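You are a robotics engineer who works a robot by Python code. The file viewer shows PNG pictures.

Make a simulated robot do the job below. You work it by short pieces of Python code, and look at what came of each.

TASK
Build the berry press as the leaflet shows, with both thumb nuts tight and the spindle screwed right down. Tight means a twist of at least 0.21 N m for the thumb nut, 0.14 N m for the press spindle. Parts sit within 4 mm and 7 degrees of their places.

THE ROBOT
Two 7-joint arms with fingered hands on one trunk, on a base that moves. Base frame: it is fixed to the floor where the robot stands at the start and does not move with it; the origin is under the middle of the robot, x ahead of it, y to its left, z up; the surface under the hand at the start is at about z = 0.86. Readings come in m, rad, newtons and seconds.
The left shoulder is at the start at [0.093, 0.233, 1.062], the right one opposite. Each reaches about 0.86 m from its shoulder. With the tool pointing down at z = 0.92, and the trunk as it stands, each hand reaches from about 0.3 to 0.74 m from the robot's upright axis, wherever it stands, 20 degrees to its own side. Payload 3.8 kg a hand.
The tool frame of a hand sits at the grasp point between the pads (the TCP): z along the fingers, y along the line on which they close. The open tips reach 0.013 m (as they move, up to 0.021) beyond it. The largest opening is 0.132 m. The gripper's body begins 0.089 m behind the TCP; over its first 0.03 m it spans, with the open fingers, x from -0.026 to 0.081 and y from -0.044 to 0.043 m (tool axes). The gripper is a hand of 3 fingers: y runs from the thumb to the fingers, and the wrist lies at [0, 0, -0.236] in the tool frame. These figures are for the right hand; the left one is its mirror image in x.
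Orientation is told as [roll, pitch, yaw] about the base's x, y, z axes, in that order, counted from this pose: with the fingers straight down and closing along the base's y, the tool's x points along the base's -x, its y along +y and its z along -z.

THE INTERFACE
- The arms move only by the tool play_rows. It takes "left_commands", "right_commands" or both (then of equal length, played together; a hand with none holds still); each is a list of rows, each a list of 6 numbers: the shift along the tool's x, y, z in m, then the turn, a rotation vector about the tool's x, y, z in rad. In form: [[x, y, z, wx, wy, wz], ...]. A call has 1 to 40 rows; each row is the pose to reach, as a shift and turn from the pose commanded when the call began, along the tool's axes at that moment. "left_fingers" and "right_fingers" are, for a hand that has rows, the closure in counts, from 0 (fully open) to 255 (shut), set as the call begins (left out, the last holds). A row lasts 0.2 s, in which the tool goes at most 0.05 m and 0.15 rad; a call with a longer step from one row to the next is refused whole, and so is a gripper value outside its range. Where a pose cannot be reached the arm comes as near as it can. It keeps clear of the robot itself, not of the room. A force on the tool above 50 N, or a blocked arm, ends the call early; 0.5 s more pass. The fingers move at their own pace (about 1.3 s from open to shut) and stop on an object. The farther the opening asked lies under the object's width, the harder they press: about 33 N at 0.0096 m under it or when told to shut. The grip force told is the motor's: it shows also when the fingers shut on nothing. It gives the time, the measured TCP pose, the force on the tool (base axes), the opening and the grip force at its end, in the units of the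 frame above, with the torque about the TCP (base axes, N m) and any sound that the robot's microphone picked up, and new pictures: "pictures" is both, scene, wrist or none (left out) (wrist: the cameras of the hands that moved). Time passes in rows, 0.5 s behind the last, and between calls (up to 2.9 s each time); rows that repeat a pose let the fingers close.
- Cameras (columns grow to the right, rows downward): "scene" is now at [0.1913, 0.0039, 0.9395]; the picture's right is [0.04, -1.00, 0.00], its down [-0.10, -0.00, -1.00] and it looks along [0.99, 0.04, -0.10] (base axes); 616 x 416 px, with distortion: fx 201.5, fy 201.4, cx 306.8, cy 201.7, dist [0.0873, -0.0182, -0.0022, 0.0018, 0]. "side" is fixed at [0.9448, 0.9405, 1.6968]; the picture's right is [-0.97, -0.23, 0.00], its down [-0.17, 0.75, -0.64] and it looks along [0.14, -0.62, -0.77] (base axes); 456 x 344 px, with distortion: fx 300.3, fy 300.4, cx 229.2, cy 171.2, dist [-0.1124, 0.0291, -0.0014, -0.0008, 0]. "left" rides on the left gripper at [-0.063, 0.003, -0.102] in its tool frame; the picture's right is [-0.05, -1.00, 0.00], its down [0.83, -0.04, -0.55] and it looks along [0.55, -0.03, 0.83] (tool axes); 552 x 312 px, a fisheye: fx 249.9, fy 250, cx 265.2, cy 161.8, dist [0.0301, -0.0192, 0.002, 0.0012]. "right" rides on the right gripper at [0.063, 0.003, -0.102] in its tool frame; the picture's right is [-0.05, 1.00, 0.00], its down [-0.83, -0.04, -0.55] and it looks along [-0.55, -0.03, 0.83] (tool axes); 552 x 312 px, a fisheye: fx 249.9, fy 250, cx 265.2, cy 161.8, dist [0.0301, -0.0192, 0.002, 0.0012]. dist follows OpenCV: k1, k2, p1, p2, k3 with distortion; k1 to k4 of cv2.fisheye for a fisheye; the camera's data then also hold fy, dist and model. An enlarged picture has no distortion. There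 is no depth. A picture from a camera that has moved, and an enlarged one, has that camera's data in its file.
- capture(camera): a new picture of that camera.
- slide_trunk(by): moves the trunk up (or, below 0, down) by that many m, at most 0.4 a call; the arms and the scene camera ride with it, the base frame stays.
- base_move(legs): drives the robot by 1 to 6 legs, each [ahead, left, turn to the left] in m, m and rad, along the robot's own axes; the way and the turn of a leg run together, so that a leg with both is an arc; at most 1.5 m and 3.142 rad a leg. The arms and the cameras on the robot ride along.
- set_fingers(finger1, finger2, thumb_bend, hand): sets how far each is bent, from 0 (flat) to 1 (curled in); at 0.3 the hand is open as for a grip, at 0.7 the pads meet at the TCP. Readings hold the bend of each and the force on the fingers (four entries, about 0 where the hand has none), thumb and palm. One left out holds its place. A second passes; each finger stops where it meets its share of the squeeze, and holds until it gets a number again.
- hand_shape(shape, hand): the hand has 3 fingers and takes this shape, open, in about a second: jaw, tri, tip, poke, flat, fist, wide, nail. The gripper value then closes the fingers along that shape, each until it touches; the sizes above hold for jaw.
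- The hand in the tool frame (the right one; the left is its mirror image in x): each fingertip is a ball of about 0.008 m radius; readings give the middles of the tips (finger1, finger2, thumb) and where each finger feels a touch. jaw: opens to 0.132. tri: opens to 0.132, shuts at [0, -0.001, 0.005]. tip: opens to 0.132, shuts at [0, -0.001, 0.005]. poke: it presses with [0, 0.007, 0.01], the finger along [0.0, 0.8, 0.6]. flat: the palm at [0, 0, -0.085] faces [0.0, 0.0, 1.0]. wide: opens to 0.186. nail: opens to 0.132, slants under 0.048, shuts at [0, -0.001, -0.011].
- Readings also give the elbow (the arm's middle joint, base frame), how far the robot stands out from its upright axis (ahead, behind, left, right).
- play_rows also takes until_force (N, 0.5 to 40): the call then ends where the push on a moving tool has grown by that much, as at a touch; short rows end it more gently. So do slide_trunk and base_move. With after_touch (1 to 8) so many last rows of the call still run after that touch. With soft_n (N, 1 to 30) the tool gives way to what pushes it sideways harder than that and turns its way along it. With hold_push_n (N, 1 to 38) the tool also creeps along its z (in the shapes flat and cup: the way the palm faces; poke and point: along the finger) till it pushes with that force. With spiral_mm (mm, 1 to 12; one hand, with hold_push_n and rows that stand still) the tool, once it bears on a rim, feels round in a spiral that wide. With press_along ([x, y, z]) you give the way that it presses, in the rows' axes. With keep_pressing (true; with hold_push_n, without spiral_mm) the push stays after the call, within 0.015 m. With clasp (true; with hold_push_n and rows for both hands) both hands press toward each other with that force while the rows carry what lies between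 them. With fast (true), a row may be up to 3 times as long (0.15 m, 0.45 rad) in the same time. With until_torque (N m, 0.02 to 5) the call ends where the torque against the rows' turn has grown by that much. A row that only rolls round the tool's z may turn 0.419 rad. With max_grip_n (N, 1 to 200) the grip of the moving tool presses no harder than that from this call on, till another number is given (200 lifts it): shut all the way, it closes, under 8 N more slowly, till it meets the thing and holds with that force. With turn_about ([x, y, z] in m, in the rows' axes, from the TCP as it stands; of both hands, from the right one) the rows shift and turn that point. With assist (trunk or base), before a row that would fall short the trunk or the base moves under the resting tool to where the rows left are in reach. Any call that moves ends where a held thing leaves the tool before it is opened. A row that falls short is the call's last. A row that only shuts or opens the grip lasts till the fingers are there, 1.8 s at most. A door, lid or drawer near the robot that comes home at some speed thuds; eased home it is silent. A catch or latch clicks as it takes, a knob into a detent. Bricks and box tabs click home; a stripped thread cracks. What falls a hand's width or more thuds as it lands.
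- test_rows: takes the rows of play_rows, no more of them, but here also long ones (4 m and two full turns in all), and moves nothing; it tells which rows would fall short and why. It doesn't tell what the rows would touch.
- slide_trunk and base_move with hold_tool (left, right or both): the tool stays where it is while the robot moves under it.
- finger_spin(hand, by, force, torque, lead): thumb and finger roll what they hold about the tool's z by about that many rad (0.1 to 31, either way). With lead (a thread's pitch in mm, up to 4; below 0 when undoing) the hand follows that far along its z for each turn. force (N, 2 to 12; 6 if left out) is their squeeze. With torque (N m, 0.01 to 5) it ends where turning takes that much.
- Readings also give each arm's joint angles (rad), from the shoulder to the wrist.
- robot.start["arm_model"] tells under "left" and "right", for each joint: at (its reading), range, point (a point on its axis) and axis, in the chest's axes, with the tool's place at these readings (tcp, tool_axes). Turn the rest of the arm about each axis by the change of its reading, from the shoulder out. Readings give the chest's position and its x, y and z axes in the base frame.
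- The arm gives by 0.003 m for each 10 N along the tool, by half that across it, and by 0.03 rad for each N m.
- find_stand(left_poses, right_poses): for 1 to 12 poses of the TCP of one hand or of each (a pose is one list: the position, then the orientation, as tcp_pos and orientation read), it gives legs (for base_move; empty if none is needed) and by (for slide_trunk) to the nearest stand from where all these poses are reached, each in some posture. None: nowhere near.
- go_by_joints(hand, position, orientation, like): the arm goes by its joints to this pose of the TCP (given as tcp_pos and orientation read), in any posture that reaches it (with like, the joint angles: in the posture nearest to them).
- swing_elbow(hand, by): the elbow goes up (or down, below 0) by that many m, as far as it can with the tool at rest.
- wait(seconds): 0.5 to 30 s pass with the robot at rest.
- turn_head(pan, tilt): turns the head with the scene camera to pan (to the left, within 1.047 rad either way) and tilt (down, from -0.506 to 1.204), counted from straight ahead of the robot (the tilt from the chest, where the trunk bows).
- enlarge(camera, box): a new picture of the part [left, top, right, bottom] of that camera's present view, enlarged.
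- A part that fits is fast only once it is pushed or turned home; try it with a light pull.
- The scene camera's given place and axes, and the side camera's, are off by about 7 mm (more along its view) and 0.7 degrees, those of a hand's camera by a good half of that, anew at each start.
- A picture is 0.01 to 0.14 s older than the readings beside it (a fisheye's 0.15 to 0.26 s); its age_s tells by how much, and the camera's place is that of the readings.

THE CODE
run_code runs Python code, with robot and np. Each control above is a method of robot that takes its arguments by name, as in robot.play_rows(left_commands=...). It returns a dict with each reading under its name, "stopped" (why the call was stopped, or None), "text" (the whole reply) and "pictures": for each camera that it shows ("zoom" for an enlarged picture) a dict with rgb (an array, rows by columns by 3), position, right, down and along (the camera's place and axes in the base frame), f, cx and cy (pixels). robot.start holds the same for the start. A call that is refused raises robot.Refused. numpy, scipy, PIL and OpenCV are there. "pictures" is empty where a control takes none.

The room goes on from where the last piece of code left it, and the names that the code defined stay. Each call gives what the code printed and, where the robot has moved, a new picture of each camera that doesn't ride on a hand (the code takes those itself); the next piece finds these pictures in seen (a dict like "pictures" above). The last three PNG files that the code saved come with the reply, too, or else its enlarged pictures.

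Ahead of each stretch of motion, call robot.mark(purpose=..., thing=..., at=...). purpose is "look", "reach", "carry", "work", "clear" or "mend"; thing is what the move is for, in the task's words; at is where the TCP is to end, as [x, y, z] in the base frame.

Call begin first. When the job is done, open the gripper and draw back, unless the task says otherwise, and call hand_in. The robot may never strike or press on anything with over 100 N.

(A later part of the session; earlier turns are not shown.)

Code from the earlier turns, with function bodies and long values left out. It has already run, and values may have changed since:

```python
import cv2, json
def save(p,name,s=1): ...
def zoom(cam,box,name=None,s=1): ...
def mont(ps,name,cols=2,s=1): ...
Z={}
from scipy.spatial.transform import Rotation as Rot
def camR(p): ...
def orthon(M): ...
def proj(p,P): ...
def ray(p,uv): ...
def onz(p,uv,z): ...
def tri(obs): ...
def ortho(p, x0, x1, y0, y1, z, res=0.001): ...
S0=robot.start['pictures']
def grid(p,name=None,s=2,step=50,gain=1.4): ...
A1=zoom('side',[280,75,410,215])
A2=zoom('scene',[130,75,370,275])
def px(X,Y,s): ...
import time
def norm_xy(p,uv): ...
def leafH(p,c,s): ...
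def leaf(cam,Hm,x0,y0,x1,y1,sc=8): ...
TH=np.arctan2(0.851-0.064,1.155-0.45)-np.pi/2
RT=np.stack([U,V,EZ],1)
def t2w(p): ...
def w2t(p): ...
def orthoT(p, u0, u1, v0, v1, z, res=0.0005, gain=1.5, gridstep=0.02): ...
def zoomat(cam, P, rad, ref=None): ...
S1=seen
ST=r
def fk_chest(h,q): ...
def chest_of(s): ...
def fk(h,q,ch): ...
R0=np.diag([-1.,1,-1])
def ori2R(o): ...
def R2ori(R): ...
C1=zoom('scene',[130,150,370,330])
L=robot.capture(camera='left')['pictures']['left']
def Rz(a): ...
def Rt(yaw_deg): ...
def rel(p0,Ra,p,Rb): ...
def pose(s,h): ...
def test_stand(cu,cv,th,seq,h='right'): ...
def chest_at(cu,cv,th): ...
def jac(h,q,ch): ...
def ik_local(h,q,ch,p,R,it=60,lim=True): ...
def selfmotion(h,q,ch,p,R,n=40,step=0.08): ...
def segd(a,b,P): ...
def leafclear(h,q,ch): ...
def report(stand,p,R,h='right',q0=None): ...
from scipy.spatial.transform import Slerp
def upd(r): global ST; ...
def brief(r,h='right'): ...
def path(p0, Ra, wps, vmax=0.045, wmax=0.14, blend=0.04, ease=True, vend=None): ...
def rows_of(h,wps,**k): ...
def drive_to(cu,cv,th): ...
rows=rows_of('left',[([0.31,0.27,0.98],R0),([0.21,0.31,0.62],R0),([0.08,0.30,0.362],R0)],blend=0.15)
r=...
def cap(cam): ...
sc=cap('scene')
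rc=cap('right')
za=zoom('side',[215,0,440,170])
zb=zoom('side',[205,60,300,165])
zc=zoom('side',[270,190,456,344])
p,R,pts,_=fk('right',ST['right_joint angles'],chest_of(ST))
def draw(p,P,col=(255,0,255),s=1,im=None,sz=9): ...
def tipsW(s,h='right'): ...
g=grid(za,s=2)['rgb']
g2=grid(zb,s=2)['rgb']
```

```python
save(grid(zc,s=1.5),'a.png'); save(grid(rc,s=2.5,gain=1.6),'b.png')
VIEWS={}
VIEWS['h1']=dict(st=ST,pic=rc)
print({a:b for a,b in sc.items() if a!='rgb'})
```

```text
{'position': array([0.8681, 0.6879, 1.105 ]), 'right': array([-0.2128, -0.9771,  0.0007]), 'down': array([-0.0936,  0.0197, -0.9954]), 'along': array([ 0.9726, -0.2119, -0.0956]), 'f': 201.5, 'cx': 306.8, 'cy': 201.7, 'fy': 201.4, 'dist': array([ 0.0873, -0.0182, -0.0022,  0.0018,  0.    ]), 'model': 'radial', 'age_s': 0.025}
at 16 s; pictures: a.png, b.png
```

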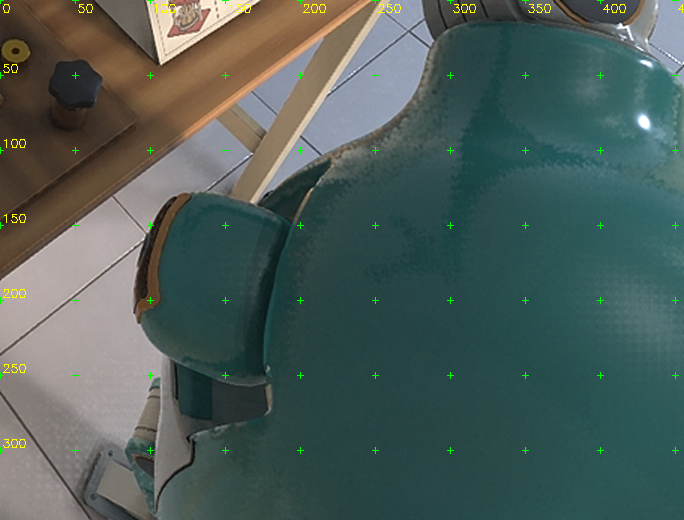

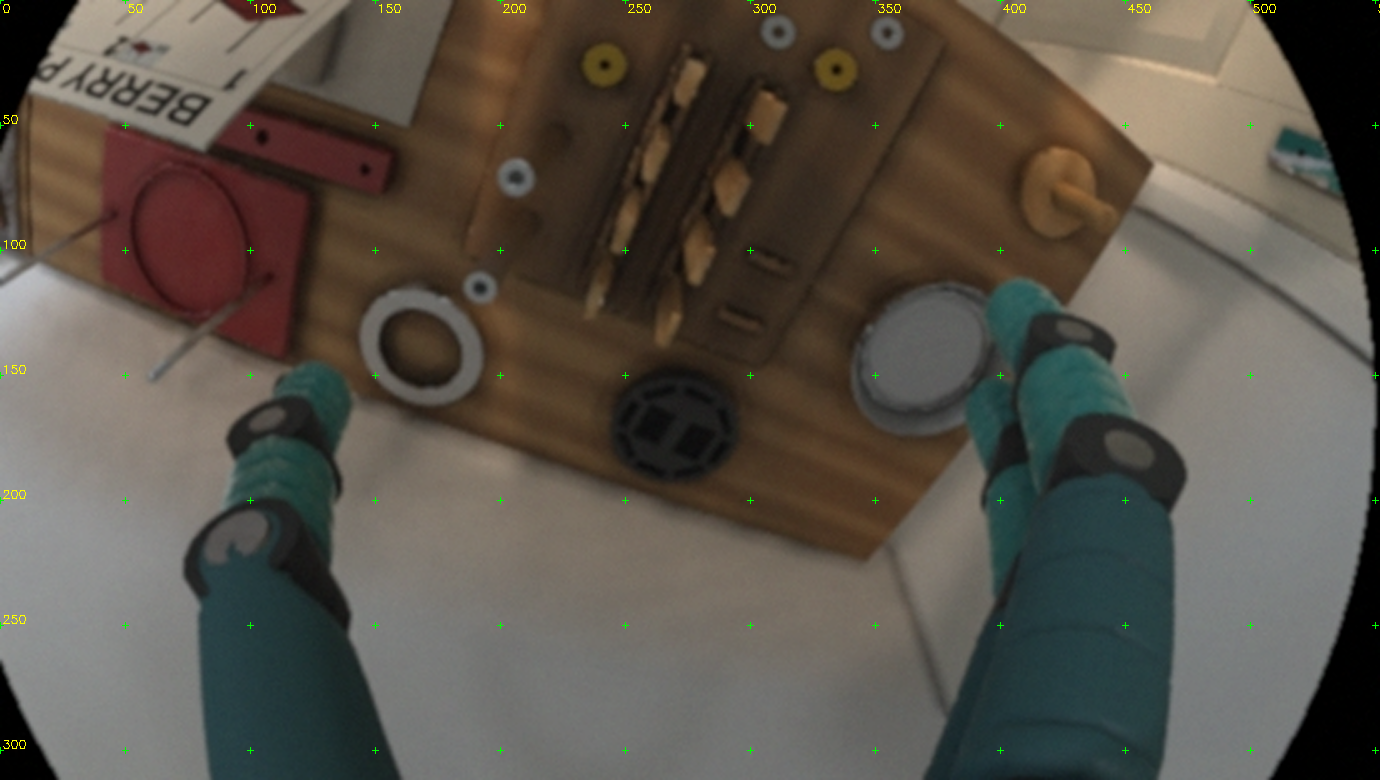

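```python
from scipy.ndimage import map_coordinates, gaussian_filter
CAL={c:np.zeros(6) for c in ('side','scene','right','left')}
def corr(p,x=None):
    x=CAL[p['cam']] if x is None else x
    Rc=p['Rc']; D=Rc@Rot.from_rotvec(x[3:]).as_matrix()@Rc.T
    q=dict(p); q['position']=p['pos0']+Rc@x[:3]; M=D@p['M0']
    q['right'],q['down'],q['along']=M[:,0],M[:,1],M[:,2]; return q
def tag(p,cam,parent=None,key=None):
    q=dict(p); q['cam']=cam; q['pos0']=np.array(p['position'],float); q['M0']=orthon(camR(p))
    q['Rc']=q['M0'] if parent is None else parent['Rc']; q['key']=key if parent is None else parent['key']
    q['st']=ST if parent is None else parent['st']
    return corr(q)
def cap(cam):
    return tag(robot.capture(camera=cam)['pictures'][cam],cam,key=(cam,0) if cam=='side' else (cam,ST['time']))
def zbox(ref,b): return tag(zoom(ref['cam'],[int(round(x)) for x in b]),ref['cam'],ref)
def zat(ref,Pt,rad,minr=None):
    P=t2w(Pt); ref=corr(ref); c=proj(ref,P)[0]; d=np.linalg.norm(P-ref['position'])
    Hh,Ww=ref['rgb'].shape[:2]
    e=ray(ref,c)[0]; a=np.cross(e,ref['right']); a/=np.linalg.norm(a); b=np.cross(e,a)
    q=proj(ref,[P+rad*(np.cos(t)*a+np.sin(t)*b) for t in np.linspace(0,6.28,12)])
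    rx=max(np.abs(q[:,0]-c[0]).max(),Ww/13); ry=max(np.abs(q[:,1]-c[1]).max(),Hh/13)
    if not(0<c[0]<Ww and 0<c[1]<Hh): return None
    return zbox(ref,[max(0,c[0]-rx),max(0,c[1]-ry),min(Ww,c[0]+rx),min(Hh,c[1]+ry)])
def circ(C,r,n=90,a0=0,a1=2*np.pi):
    t=np.linspace(a0,a1,n,endpoint=False); return t2w(np.c_[C[0]+r*np.cos(t),C[1]+r*np.sin(t),np.full(n,C[2])])
def grads(p,sig=1.0):
    if ('g',sig) not in p:
        im=np.sqrt(np.asarray(p['rgb']).astype(float)+4)
        p[('g',sig)]=(gaussian_filter(im,(sig,sig,0),order=(0,1,0)),gaussian_filter(im,(sig,sig,0),order=(1,0,0)))
    return p[('g',sig)]
def gnorm(p,uv,n,sig=1.0):
    gx,gy=grads(p,sig); sh=uv.shape[:-1]; co=[uv[...,1].ravel(),uv[...,0].ravel()]; nn=np.broadcast_to(n,uv.shape).reshape(-1,2); s=0
    for c in range(3):
        s=s+(map_coordinates(gx[...,c],co,order=1)*nn[:,0]+map_coordinates(gy[...,c],co,order=1)*nn[:,1])**2
    return np.sqrt(s).reshape(sh)
def normals(uv):
    t=np.roll(uv,-1,0)-np.roll(uv,1,0); n=np.c_[t[:,1],-t[:,0]]; return n/np.linalg.norm(n,axis=1,keepdims=True)
def coarse(p,curves,rng,scales=(1,),step=1.5):
    uv=np.vstack([c for c,n in curves]); n=np.vstack([n for c,n in curves]); m=uv.mean(0); best=(-1,)
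    d=np.arange(-rng,rng+.1,step); DX,DY=np.meshgrid(d,d); D=np.c_[DX.ravel(),DY.ravel()]
    for s in scales:
        g=gnorm(p,(m+(uv-m)*s)[None]+D[:,None],n[None],1.5); sc=np.sqrt(g).mean(1); k=sc.argmax()
        if sc[k]>best[0]: best=(sc[k],D[k],s)
    return [(m+(c-m)*best[2]+best[1],n) for c,n in curves]
def snap(p,uv,n,w=2.5,thr=0.04):
    t=np.arange(-w,w+.01,0.25); g=gnorm(p,uv[:,None]+t[None,:,None]*n[:,None],n[:,None]); k=g.argmax(1)
    Hh,Ww=p['rgb'].shape[:2]; q=uv+t[k][:,None]*n
    ok=(k>0)&(k<len(t)-1)&(g.max(1)>thr)&(q[:,0]>2)&(q[:,0]<Ww-3)&(q[:,1]>2)&(q[:,1]<Hh-3)
    return q[ok]
def find_circles(p,C,rs,rng_m=0.012,scales=(0.96,0.98,1,1.02,1.04),w=2.5):
    q=corr(p); cs=[]
    for r_ in rs:
        uv=proj(q,circ(C,r_,60)); cs.append((uv,normals(uv)))
    rng=rng_m*p['f']/np.linalg.norm(t2w(C)-q['position'])
    if rng_m>0: cs=coarse(p,cs,rng,scales,max(1.0,rng/18))
    return [snap(p,uv,n,w) for uv,n in cs]
def showpts(p,ptsl,gain=1.6,crop=None,size=300):
    im=np.clip(np.asarray(p['rgb']).astype(float)*gain,0,255).astype(np.uint8)
    allp=np.vstack([x for x in ptsl if len(x)]) if any(len(x) for x in ptsl) else np.array([[0,0],[im.shape[1],im.shape[0]]])
    c=(allp.min(0)+allp.max(0))/2; hw=(allp.max(0)-allp.min(0)).max()*0.65+5; s=size/(2*hw)
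    M=np.array([[s,0,size/2-s*c[0]],[0,s,size/2-s*c[1]]]); o=cv2.warpAffine(im,M,(size,size),flags=cv2.INTER_CUBIC)
    for x in ptsl:
        for q in x: 
            a=M@[q[0],q[1],1]; cv2.circle(o,(int(round(a[0])),int(round(a[1]))),1,(255,0,255),-1)
    return {'rgb':o}
LM={'washA':([0.046,0.767,0.871],[0.012,0.0043]),'washB':([0.0855,0.6965,0.871],[0.012,0.0043]),
'nutA':([0.0895,0.7445,0.885],[0.0148,0.004]),'nutB':([0.158,0.597,0.885],[0.0148,0.004]),
'slvA':([0.223,0.583,1.004],[0.0095,0.0045]),'slvB':([0.293,0.583,1.004],[0.0095,0.0045]),
'barC':([0.2945,0.3495,0.882],[0.0066]),'barL':([0.2945,0.4495,0.882],[0.0048]),
'hoop':([0.435,0.533,0.878],[0.0565,0.0405]),'pan':([0.2595,0.948,0.885],[0.076]),'disc':([0.42,0.773,0.883],[0.058])}
ZS={}
def grab(cam,names):
    ref=cap(cam); out={}
    for k in names:
        z=zat(ref,LM[k][0],LM[k][1][0]+0.022)
        if z is not None: out[k]=z
    ZS.setdefault(ref['key'],{}).update(out); return ref['key']
k1=grab('right',LM); k2=grab('scene',['slvA','slvB','hoop','pan','disc']); k0=grab('side',[k for k in LM if k not in('hoop','slvB')])
ZS[k0]['hoop']=tag(Z['hoop'],'side',cap('side')); ZS[k0]['slvB']=tag(Z['sleeves'],'side',cap('side'))
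print({a:b for a,b in ZS[k1]['barC'].items() if a in('right','along','f','cx','cy')},ZS[k1]['barC']['rgb'].shape)
OBS={}
def detect(key,names=None,rng=0.016,**kw):
    ims=[]
    for k,z in ZS[key].items():
        if names and k not in names: continue
        e=find_circles(z,*LM[k],rng_m=rng,**kw); OBS[(key,k)]=(z,e); im=showpts(z,e,size=220); cv2.putText(im['rgb'],key[0]+' '+k,(2,12),0,0.45,(255,255,0),1); ims.append(im)
    return ims
mont(detect(k0,rng=0.008)+detect(k1)+detect(k2),'a.png',8)
```

```text
{'right': array([0.301 , 0.9536, 0.0014]), 'along': array([ 0.5314, -0.1666, -0.8306]), 'f': 817.2, 'cx': 993.7, 'cy': 761.7} (552, 552, 3)
at 16 s; pictures: a.png
```

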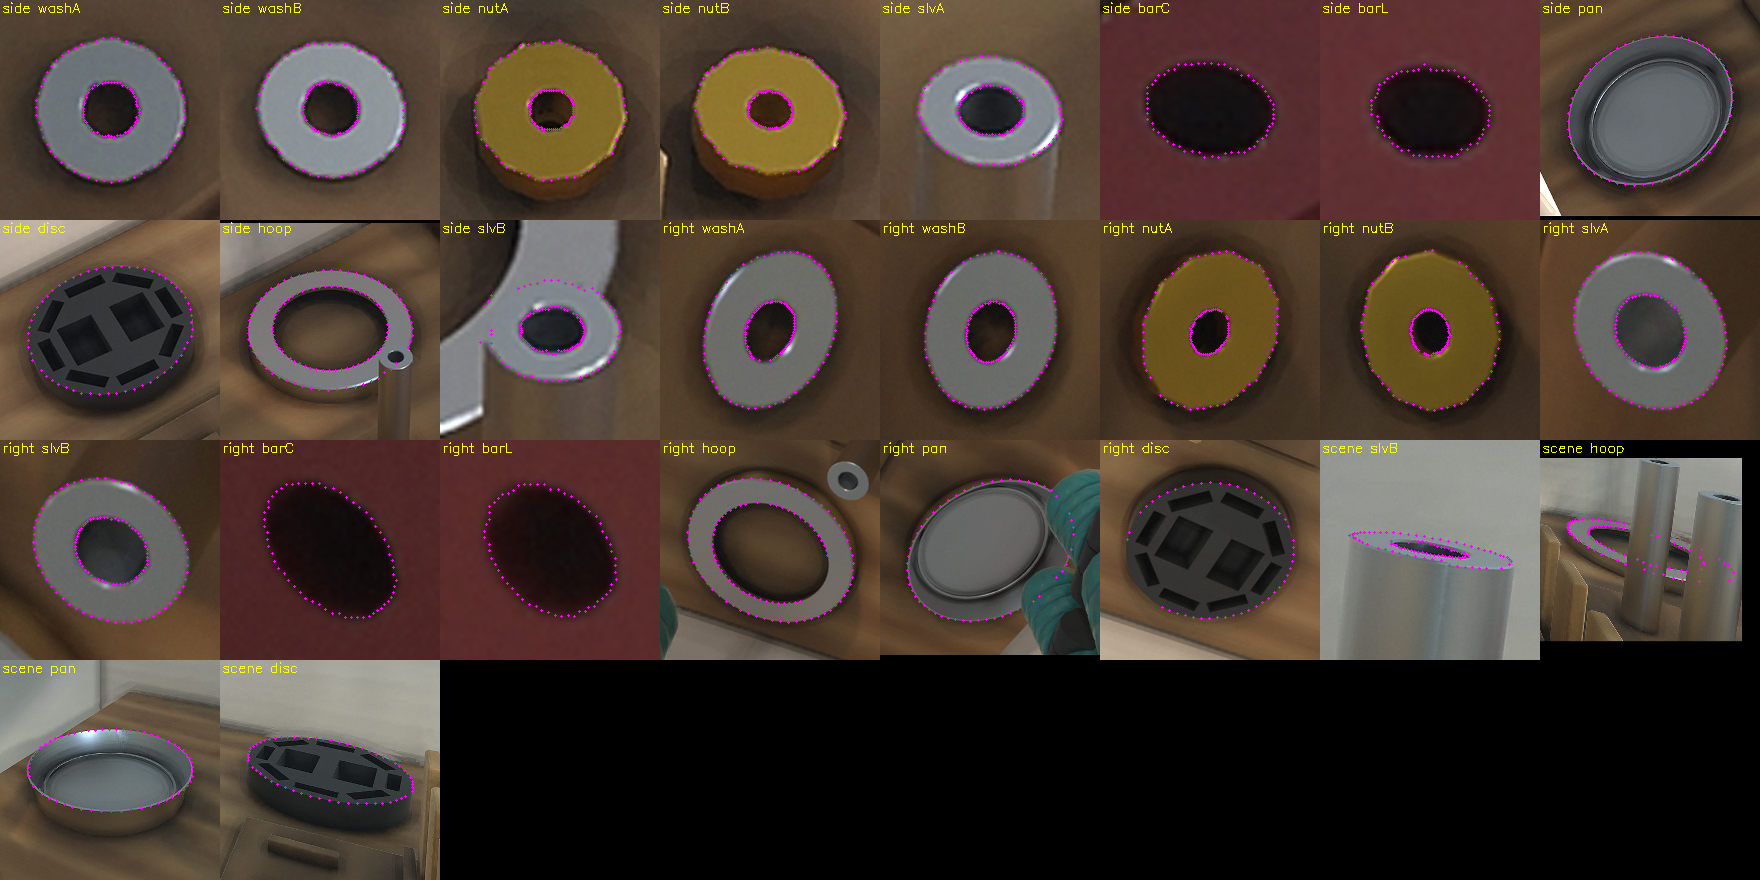

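```python
for z in (0.86,0.78,0.7): print(z,onz(L,[[250,172],[290,165],[345,168],[375,190]],z))
x,y,hd=ST['robot x, y, heading']
for z in (1.0,0.86): print(z,w2t(onz(zc,[[103,335],[105,280],[190,135],[220,105],[270,70]],z)))
print('knee',onz(L,[[267,97],[322,101]],0.45),onz(L,[[267,97],[322,101]],0.38))
```

```text
0.86 [[ 0.0941  0.1388  0.86  ]
 [ 0.117   0.0539  0.86  ]
 [ 0.1151 -0.0705  0.86  ]
 [ 0.053  -0.1667  0.86  ]]
0.78 [[ 0.035   0.1414  0.78  ]
 [ 0.0621  0.041   0.78  ]
 [ 0.0598 -0.1062  0.78  ]
 [-0.0136 -0.22    0.78  ]]
0.7 [[-0.024   0.1441  0.7   ]
 [ 0.0072  0.0281  0.7   ]
 [ 0.0046 -0.1418  0.7   ]
 [-0.0802 -0.2732  0.7   ]]
1.0 [[-0.2234  0.799   1.    ]
 [-0.189   0.7623  1.    ]
 [-0.1336  0.5654  1.    ]
 [-0.1288  0.5037  1.    ]
 [-0.1339  0.4103  1.    ]]
0.86 [[-0.2249  0.762   0.86  ]
 [-0.1836  0.718   0.86  ]
 [-0.117   0.4814  0.86  ]
 [-0.1112  0.4074  0.86  ]
 [-0.1174  0.2952  0.86  ]]
knee [[ 0.1231  0.0997  0.45  ]
 [ 0.1221 -0.0999  0.45  ]] [[ 0.0989  0.0977  0.38  ]
 [ 0.0978 -0.1185  0.38  ]]
at 16 s; pictures: none, as the robot has not moved
```

```python
def test_stand(cu,cv,th,seq,h='right'):
    c=t2w([cu,cv,0]); Rb=Rz(TH+np.radians(th)); p0,Ra=pose(ST,h); x,y,hd=ST['robot x, y, heading']; c0=np.array([x,y,0]); Rn=Rz(hd)
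    rows=[rel(p0,Ra,c0+Rn@Rb.T@(t2w(p)-c),Rn@Rb.T@(Rt(yw) if np.isscalar(yw) else yw)) for p,yw in seq]
    return robot.test_rows(**{h+'_commands':rows})['text'].split('\n')[0][:170]
for st in [(-0.18,0.66,27),(-0.18,0.67,22)]:
    print(st)
    for n,p,y in [('pan',[0.26,0.948,0.895],45),('plunger',[0.068,0.97,0.93],45),('disc',[0.42,0.75,0.875],0),('st1',[0.143,0.648,0.93],0),('st2',[0.143,0.705,0.93],0),
       ('press',[0.415,0.279,0.90],0),('pressfar',[0.461,0.279,0.95],-90),('pressfar',[0.461,0.279,0.95],90),('rodR',[0.415,0.179,1.2],0),('knob',[0.07,0.595,0.935],0),('wash',[0.045,0.767,0.875],0),('wash',[0.085,0.697,0.875],0),('nut',[0.09,0.742,0.88],0)]:
        print('  ',n,test_stand(*st,[([p[0],p[1],max(p[2],1.1)],y),(p,y)]))
```

```text
(-0.18, 0.66, 27)
   pan every row is in reach
   plunger every row is in reach
   disc every row is in reach
   st1 every row is in reach
   st2 every row is in reach
   press every row is in reach
   pressfar every row is in reach
   pressfar every row is in reach
   rodR every row is in reach
   knob right hand would fall short: row 1, 2 (row 1: joint 4, 6 at its end (1 is at the shoulder); short by 0.019 m and 0.035 rad; the last pose is in reach with the trunk moved
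   wash right hand would fall short: row 2 (row 2: the arm would meet the robot's body; short by 0.153 m and 0.0 rad; another posture of the arm reaches the last pose; with assis
   wash every row is in reach
   nut every row is in reach
(-0.18, 0.67, 22)
   pan every row is in reach
   plunger every row is in reach
   disc every row is in reach
   st1 every row is in reach
   st2 every row is in reach
   press every row is in reach
   pressfar every row is in reach
   pressfar every row is in reach
   rodR every row is in reach
   knob right hand would fall short: row 1, 2 (row 1: joint 4, 6 at its end (1 is at the shoulder); short by 0.008 m and 0.017 rad; the last pose is in reach with the trunk moved
   wash right hand would fall short: row 2 (row 2: the arm would meet the robot's body; short by 0.158 m and 0.0 rad; another posture of the arm reaches the last pose; with assis
   wash right hand would fall short: row 2 (row 2: the arm would meet the robot's body; short by 0.139 m and 0.0 rad; another posture of the arm reaches the last pose; with assis
   nut every row is in reach
at 16 s; pictures: scene, side
```

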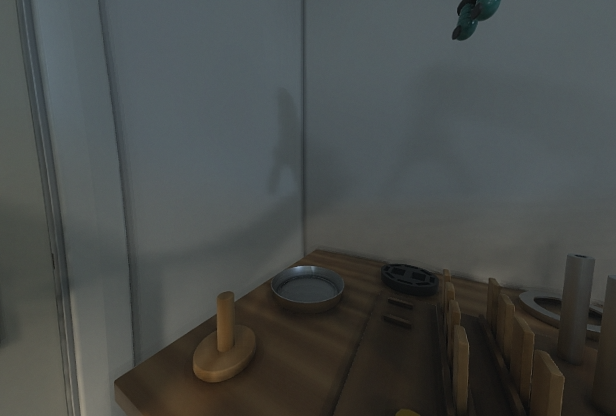

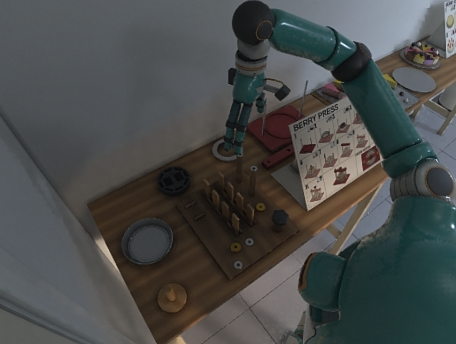

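```python
def stand_now():
    x,y,hd=ST['robot x, y, heading']; return w2t([x,y,0])[:2],np.degrees(hd-TH)
robot.mark(purpose='reach',thing='juice pan',at=list(t2w([0.285,0.675,1.239])))
r=upd(robot.base_move(legs=[drive_to(-0.18,0.66,27)])); brief(r); print(stand_now())
robot.mark(purpose='look',thing='press base')
r=upd(robot.turn_head(pan=-0.72,tilt=0.42)); print(r['head pan, tilt'])
k3=grab('right',LM); k4=grab('scene',LM)
sc=cap('scene'); print(w2t(sc['position']))
mont(detect(k3)+detect(k4),'a.png',8)
zp=zat(sc,[0.415,0.279,0.96],0.15); save(grid(zp,s=2),'b.png')
```

```text
t=17.9 stop: None | tcpT [0.2841 0.6719 1.2399] oriT(deg) [ 0.1 -0.1 26.9] F [ 0.5 -0.5  1.4] Tq [ 0.02 -0.02 -0.03] gap 0.132 grip 0.0 elbT [0.239 0.415 1.338] q [ 1.95  1.12 -1.06  1.57  2.   -2.01 -0.55]
(array([-0.1829,  0.6592]), np.float64(26.900002623464747))
[-0.723, 0.421]
[0.0114 0.6833 1.0723]
at 19 s; pictures: scene, side, a.png, b.png
```

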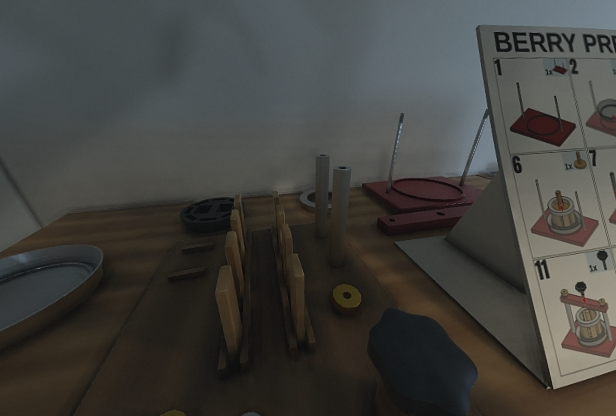

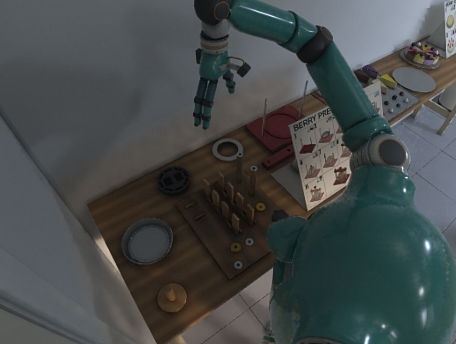

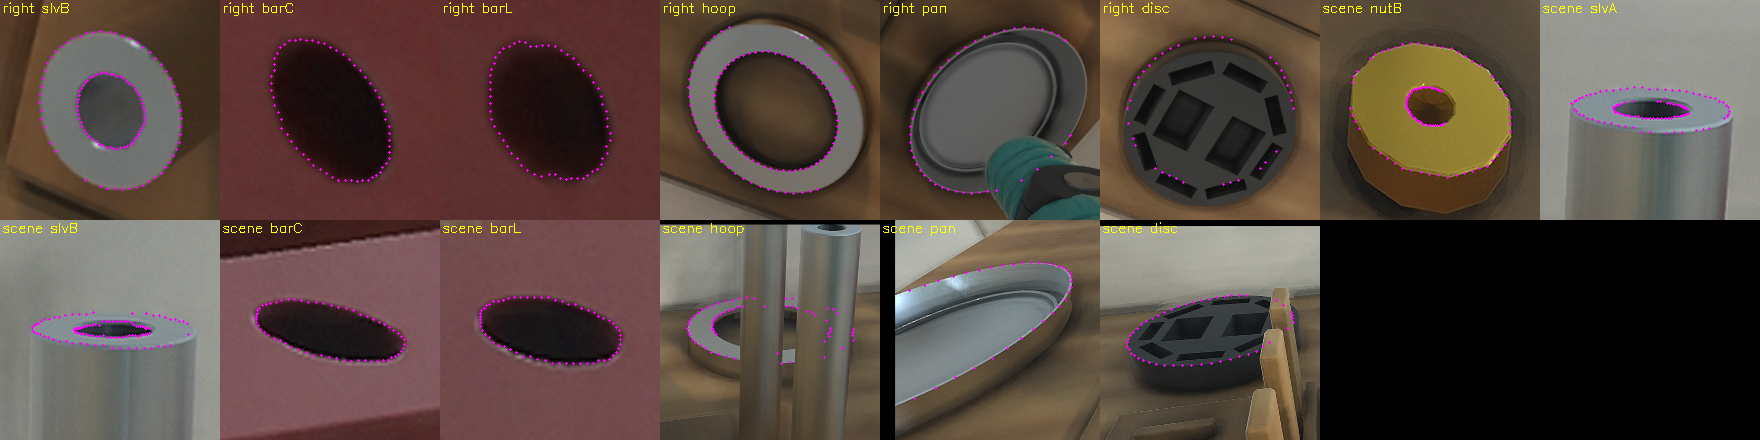

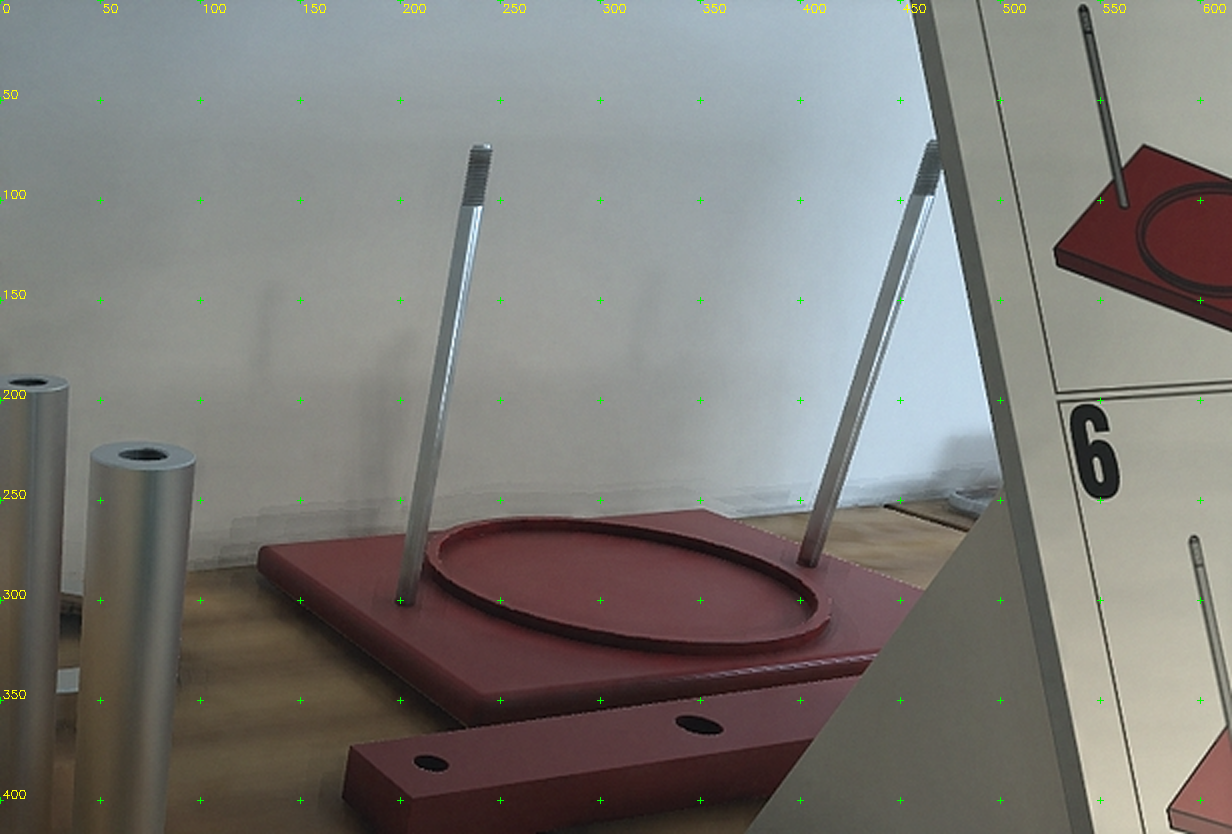

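```python
PT={}   # point landmarks: name -> table xyz
POBS=[] # (view, name, uv, sigma_px)
FIXOBS=[] # (view, world xyz, uv, sigma_m)
ZPRI={}  # name -> (z, sigma)
NUIS={}
def corr(p,x=None,nu=None):
    x=CAL[p['cam']] if x is None else x
    nu=NUIS.get(p['key'],np.zeros(6)) if nu is None else nu
    x=x+nu; Rc=p['Rc']; D=Rc@Rot.from_rotvec(x[3:]).as_matrix()@Rc.T
    q={k:p[k] for k in p if isinstance(k,str)}; q['position']=p['pos0']+Rc@x[:3]; M=D@p['M0']
    q['right'],q['down'],q['along']=M[:,0],M[:,1],M[:,2]; return q
def fproj(q,P):
    c=(P-q['position'])@np.stack([q['right'],q['down'],q['along']],1)
    if q.get('model'): return proj(q,P)
    return c[:,:2]/c[:,2:]*q['f']+[q['cx'],q['cy']]
def assoc(z,C,r_,e):
    q=corr(z); t=np.linspace(0,2*np.pi,360,endpoint=False); uv=fproj(q,circ(C,r_,360)); n=normals(uv)
    sh=np.zeros(2)
    for it in range(4):
        k=np.linalg.norm((e-sh)[:,None]-uv[None],axis=2).argmin(1)
        d=((e-sh-uv[k])*n[k]).sum(1); sh=sh+np.linalg.lstsq(np.vstack([n[k],1e-2*np.eye(2)]),np.r_[d,0,0],rcond=None)[0]
    return np.c_[np.cos(t[k]),np.sin(t[k]),0*t[k]],n[k]
def bundle(rounds=2,verbose=True):
    cams=['side','scene','right']
    for rd in range(rounds):
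        obs=[(key,k,z,j,e[::2] if len(e)>40 else e)+assoc(z,LM[k][0],LM[k][1][j],e[::2] if len(e)>40 else e) for (key,k),(z,es) in OBS.items() for j,e in enumerate(es) if len(e)>=8]
        keys=sorted({o[0] for o in obs}|{o[0]['key'] for o in POBS}|{o[0]['key'] for o in FIXOBS}); keys=[k for k in keys if k[0]!='side']
        lms=sorted({o[1] for o in obs}); pts=sorted({o[1] for o in POBS})
        x0=[];idx={}
        def add(n,v): idx[n]=slice(len(x0),len(x0)+len(v)); x0.extend(v)
        for c in cams: add(c,CAL[c])
        for k in keys: add(k,NUIS.get(k,np.zeros(6)))
        for k in lms: add(('C',k),LM[k][0]); add(('r',k),LM[k][1])
        for k in pts: add(('P',k),PT[k])
        x0=np.array(x0,float)
        def view(x,z): return corr(z,x[idx[z['cam']]],x[idx[z['key']]] if z['key'] in idx else np.zeros(6))
        blocks=[]
        def cols(*ns): return np.concatenate([np.arange(len(x0))[idx[n]] for n in ns if n in idx])
        for key,k,z,j,e,d,n in obs:
            sc_=np.linalg.norm(t2w(LM[k][0])-z['pos0'])/z['f']; sig=np.hypot(0.6,0.00018/sc_)*np.sqrt(len(e)/6)
            blocks.append(((key,k,j),cols(z['cam'],key,('C',k),('r',k)),sig,sc_,np.sqrt(6/len(e)),lambda x,z=z,k=k,j=j,e=e,d=d,n=n:((fproj(view(x,z),t2w(x[idx[('C',k)]]+x[idx[('r',k)]][j]*d))-e)*n).sum(1)))
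        for z,k,uv,sg in POBS:
            sc_=np.linalg.norm(t2w(PT[k])-z['pos0'])/z['f']
            blocks.append(((z['key'],k,0),cols(z['cam'],z['key'],('P',k)),np.hypot(sg,0.0002/sc_),sc_,2,lambda x,z=z,k=k,uv=uv:(fproj(view(x,z),t2w(x[idx[('P',k)]])[None])[0]-uv)))
        for z,P,uv,sg in FIXOBS:
            sc_=np.linalg.norm(P-z['pos0'])/z['f']
            blocks.append(((z['key'],'fix',0),cols(z['cam'],z['key']),sg/sc_,sc_,2,lambda x,z=z,P=P,uv=uv:(fproj(view(x,z),P[None])[0]-uv)))
        pri=np.zeros(len(x0)); mu=x0.copy()
        for c in cams: pri[idx[c]]=1/np.array([.005,.005,.008,.009,.009,.009])*(1.7 if c=='right' else 1); mu[idx[c]]=0
        for k in keys: pri[idx[k]]=1/np.array([.0004]*3+[.0015]*3); mu[idx[k]]=0
        for k,(zz,sg) in ZPRI.items():
            for t_ in 'CP':
                if (t_,k) in idx: i=idx[(t_,k)].start+2; pri[i]=1/sg; mu[i]=zz
        pri[pri==0]=1/0.05
        x=x0.copy()
        for it in range(6):
            Hh=np.diag(pri**2); g=pri**2*(x-mu)
            for nm,cl,sig,sc_,c_,f in blocks:
                r0=f(x); J=np.zeros((len(r0),len(cl)))
                for a,i in enumerate(cl):
                    x[i]+=1e-6; J[:,a]=(f(x)-r0)/1e-6; x[i]-=1e-6
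                w=1/sig**2/(1+(r0/sig/(c_*(1.2 if it+rd>1 else 8)))**2)
                Hh[np.ix_(cl,cl)]+=J.T@(J*w[:,None]); g[cl]+=J.T@(w*r0)
            x=x-np.linalg.solve(Hh,g)
        sd_=np.sqrt(np.diag(np.linalg.inv(Hh)))
        for c in cams: CAL[c]=x[idx[c]].copy()
        for k in keys: NUIS[k]=x[idx[k]].copy()
        for k in lms: LM[k]=(x[idx[('C',k)]].copy(),list(x[idx[('r',k)]]))
        for k in pts: PT[k]=x[idx[('P',k)]].copy()
    if verbose:
        for c in cams: print(c,(CAL[c]*1000).round(1),'+-',(sd_[idx[c]]*1000).round(1))
        for k in lms: print(k,LM[k][0],np.round(LM[k][1],4),'+-',(sd_[idx[('C',k)]]*1000).round(1))
        for k in pts: print(k,PT[k],'+-',(sd_[idx[('P',k)]]*1000).round(1))
        print('nuis',{k:(NUIS[k]*1000).round(1).tolist() for k in keys[-8:]})
        print('bad',[(nm,round(float(np.median(np.abs(f(x)))*sc_*1000),2)) for nm,cl,sig,sc_,c_,f in blocks if np.median(np.abs(f(x)))*sc_>0.0005])
for key in [(k3,'disc'),(k2,'hoop'),(k4,'hoop')]: OBS.pop(key,None)
t0=time.time(); bundle(); print(time.time()-t0)
```

```text
side [-3.1 -3.4 -4.5 -2.8 -2.2  4.3] +- [2.3 2.4 3.4 1.7 2.4 2.5]
scene [  1.4   1.3   5.8  -5.1 -13.4  -0.7] +- [1.6 2.6 1.4 1.7 3.  1.8]
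right [-1.2 -0.8  2.1  6.  -5.4  4.8] +- [1.5 1.9 2.5 2.  2.3 2.7]
barC [0.2941 0.3563 0.8851] [0.0067] +- [2.3 2.  3.2]
barL [0.2933 0.4562 0.8852] [0.005] +- [2.2 1.8 3.2]
disc [0.4232 0.7771 0.8858] [0.0584] +- [2.7 2.3 3.2]
hoop [0.4365 0.5377 0.8798] [0.0575 0.0408] +- [2.8 2.1 3.4]
nutA [0.0909 0.751  0.89  ] [0.0146 0.0042] +- [1.4 1.8 3.1]
nutB [0.1576 0.6041 0.89  ] [0.0146 0.0042] +- [1.6 1.6 3.1]
pan [0.2606 0.9544 0.8909] [0.077] +- [2.2 2.7 3.1]
slvA [0.2222 0.5902 1.0097] [0.01   0.0046] +- [1.8 1.6 2.8]
slvB [0.2921 0.5907 1.0097] [0.0099 0.0047] +- [2.  1.7 2.8]
washA [0.0462 0.7746 0.8778] [0.0119 0.0045] +- [1.3 1.9 3.1]
washB [0.0852 0.7042 0.8776] [0.0118 0.0045] +- [1.4 1.7 3.1]
nuis {('right', 16.1): [-0.3, -0.4, 0.7, 1.3, -0.5, 0.2], ('right', 19.4): [0.3, 0.4, -0.6, -0.8, 0.1, 0.2], ('scene', 16.1): [-0.0, -0.0, 0.0, 0.0, -0.5, 0.1], ('scene', 19.4): [0.1, 0.0, -0.0, -0.2, 0.2, -0.1]}
bad []
1.4975454807281494
at 19 s; pictures: none, as the robot has not moved
```

```python
sd=cap('side')
def retag(z,parentpic,cam,key):
    par=tag(parentpic,cam,key=key); return tag(z,cam,par)
A1t=tag(A1,'side',sd); A2t=retag(A2,S0['scene'],'scene',('scene',0.0)); C1t=retag(C1,S1['scene'],'scene',('scene',2.2))
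def addpt(k,obs,sg=0.6):
    X,e=tri([(corr(z),uv) for z,uv in obs]); PT[k]=w2t(X)
    for z,uv in obs: POBS.append((z,k,np.array(uv,float),sg))
    print(k,PT[k],np.round(e,4))
addpt('lf_TR',[(A1t,px(936,51,3)),(A2t,px(1196,51,2.5)),(C1t,px(1243,105,2.5))],0.8)
addpt('lf_TL',[(A1t,px(257,387,3)),(A2t,px(701,252,2.5)),(C1t,px(694,138,2.5))],0.8)
addpt('rodR',[(A1t,px(391,67,3)),(A2t,px(1242,348,2.5)),(C1t,px(1291.5,265,2.5))],0.7)
addpt('rodL',[(A1t,px(94,201,3)),(zp,px(482,145,2))],0.7)
addpt('rodRb',[(A1t,px(333,322,3)),(A2t,px(1238,632,2.5)),(C1t,px(1287,569,2.5)),(zp,px(808,564,2))],1.0)
addpt('rodLb',[(A1t,px(67,456,3)),(zp,px(408,602,2))],1.0)
LM['ring']=([0.415,0.285,0.891],[0.0755,0.0718])
ZS[k0]['ring']=zat(sd,LM['ring'][0],0.09); ZS[k4]['ring']=zat(sc,LM['ring'][0],0.09)
rc=cap('right'); ZS[k3]['ring']=zat(rc,LM['ring'][0],0.09)
ims=detect(k0,['ring'],0.008)+detect(k4,['ring'],0.008)+detect(k3,['ring'],0.008)
mont([showpts(*OBS[(k,'ring')],size=600) for k in (k0,k4,k3)],'a.png',3)
def sim(wps,h='right',q0=None,p0=None,show=True,**k):
    ch=chest_of(ST); q=np.array(ST[h+'_joint angles'] if q0 is None else q0); pa,Ra=fk(h,q,ch)[:2]; out=[]
    for p,R in path(pa,Ra,wps,**k):
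        q,e=ik_local(h,q,ch,p,R); out.append((leafclear(h,q,ch),e,fk(h,q,ch)[2][3][2]))
    out=np.array(out)
    if show: print('sim: min clear %.3f end clear %.3f maxerr %.4f elbow z %.3f'%(out[:,0].min(),out[-1,0],out[:,1].max(),out[-1,2]),q.round(2))
    return q
def W(u,v,z,yaw): return (t2w([u,v,z]),Rt(yaw) if np.isscalar(yaw) else yaw)
q=sim([W(0.26,0.954,1.0,45),W(0.26,0.954,0.88,45)])
q=sim([W(0.26,0.954,0.98,45),W(0.40,0.7,1.1,45),W(0.415,0.285,1.11,45)],q0=q)
q=sim([W(0.415,0.285,0.9,45)],q0=q)
```

```text
lf_TR [0.2038 0.0571 1.1295] [0.0004 0.0009 0.0006]
lf_TL [0.2135 0.4767 1.1309] [0.0004 0.0018 0.0016]
rodR [0.4141 0.1829 1.0575] [0.0007 0.0009 0.0003]
rodL [0.4157 0.3848 1.0579] [0.0001 0.0001]
rodRb [0.4144 0.1824 0.8839] [0.0004 0.0002 0.0005 0.0007]
rodLb [0.418  0.3815 0.8831] [0. 0.]
sim: min clear 0.140 end clear 0.162 maxerr 0.0001 elbow z 1.160 [ 1.63  0.18 -1.38  0.85  1.55 -1.43 -0.9 ]
sim: min clear 0.112 end clear 0.168 maxerr 0.0001 elbow z 1.290 [ 1.44  1.85 -1.18  1.36  1.84 -1.73 -1.99]
sim: min clear 0.084 end clear 0.084 maxerr 0.0000 elbow z 1.251 [ 1.12  1.77 -1.43  1.47  1.88 -1.14 -1.98]
at 19 s; pictures: a.png
```

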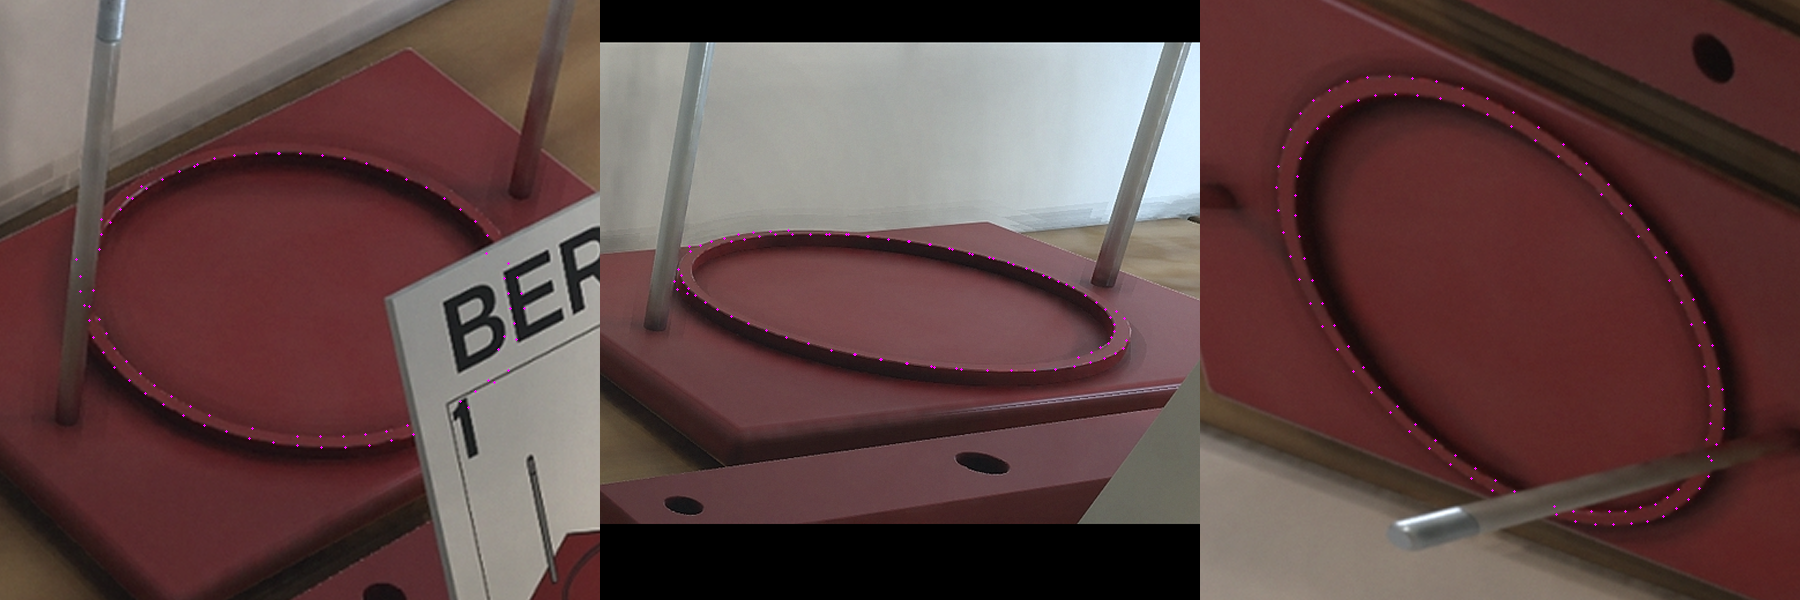

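```python
OBS.pop((k4,'ring')); OBS.pop((k0,'ring'))
bundle(verbose=False)
def go(wps,h='right',fingers=None,test=True,quiet=False,pk={},**kw):
    rows=rows_of(h,wps,**pk)
    if test:
        tx=robot.test_rows(**{h+'_commands':rows})['text'].split('\n')[0]
        if 'every row' not in tx: raise RuntimeError(tx)
    a={h+'_commands':rows}; a.update(kw)
    if fingers is not None: a[h+'_fingers']=int(fingers)
    r=upd(robot.play_rows(**a))
    if not quiet: brief(r,h)
    return r
def mark(purpose,thing,p): robot.mark(purpose=purpose,thing=thing,at=[round(float(x),4) for x in t2w(p)])
pc=LM['pan'][0]; print(pc)
mark('reach','juice pan',[pc[0],pc[1],0.88])
r=upd(robot.hand_shape(shape='wide',hand='right')); print(r['right_fingertips'],r['right_finger_gap'],r['right_bend'])
r=go([W(0.27,0.90,1.08,43),W(pc[0],pc[1],0.975,45)],pk=dict(blend=0.08))
k5=grab('right',['pan','disc','hoop','slvA','slvB','nutB']); rc=cap('right')
mont(detect(k5,rng=0.008),'a.png',8); save(grid(rc,s=2,gain=1.6),'b.png')
sd=cap('side'); zs=zat(sd,[pc[0],pc[1],0.98],0.13); g=grid(zs,s=2)['rgb']; draw(zs,tipsW(ST),s=2,im=g); save({'rgb':g},'c.png')
```

```text
[0.2599 0.9545 0.8913]
[[0.012, 0.0997, -0.0111], [-0.0128, 0.0991, -0.0106], [-0.0001, -0.1026, -0.0158]] 0.1833 [0.05, 0.05, 0.0]
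t=22.9 stop: None | tcpT [0.2577 0.9552 0.9753] oriT(deg) [-0.1 -0.1 45. ] F [ 0.7  0.6 -0.1] Tq [ 0.    0.01 -0.01] gap 0.1861 grip 0.1 elbT [0.201 0.661 1.227] q [ 1.81  0.26 -1.42  0.9   1.74 -1.51 -0.89]
   > right joints allow a turn about the tool's z of: [4.014, -2.094]
at 23 s; pictures: scene, side, a.png, b.png, c.png
```

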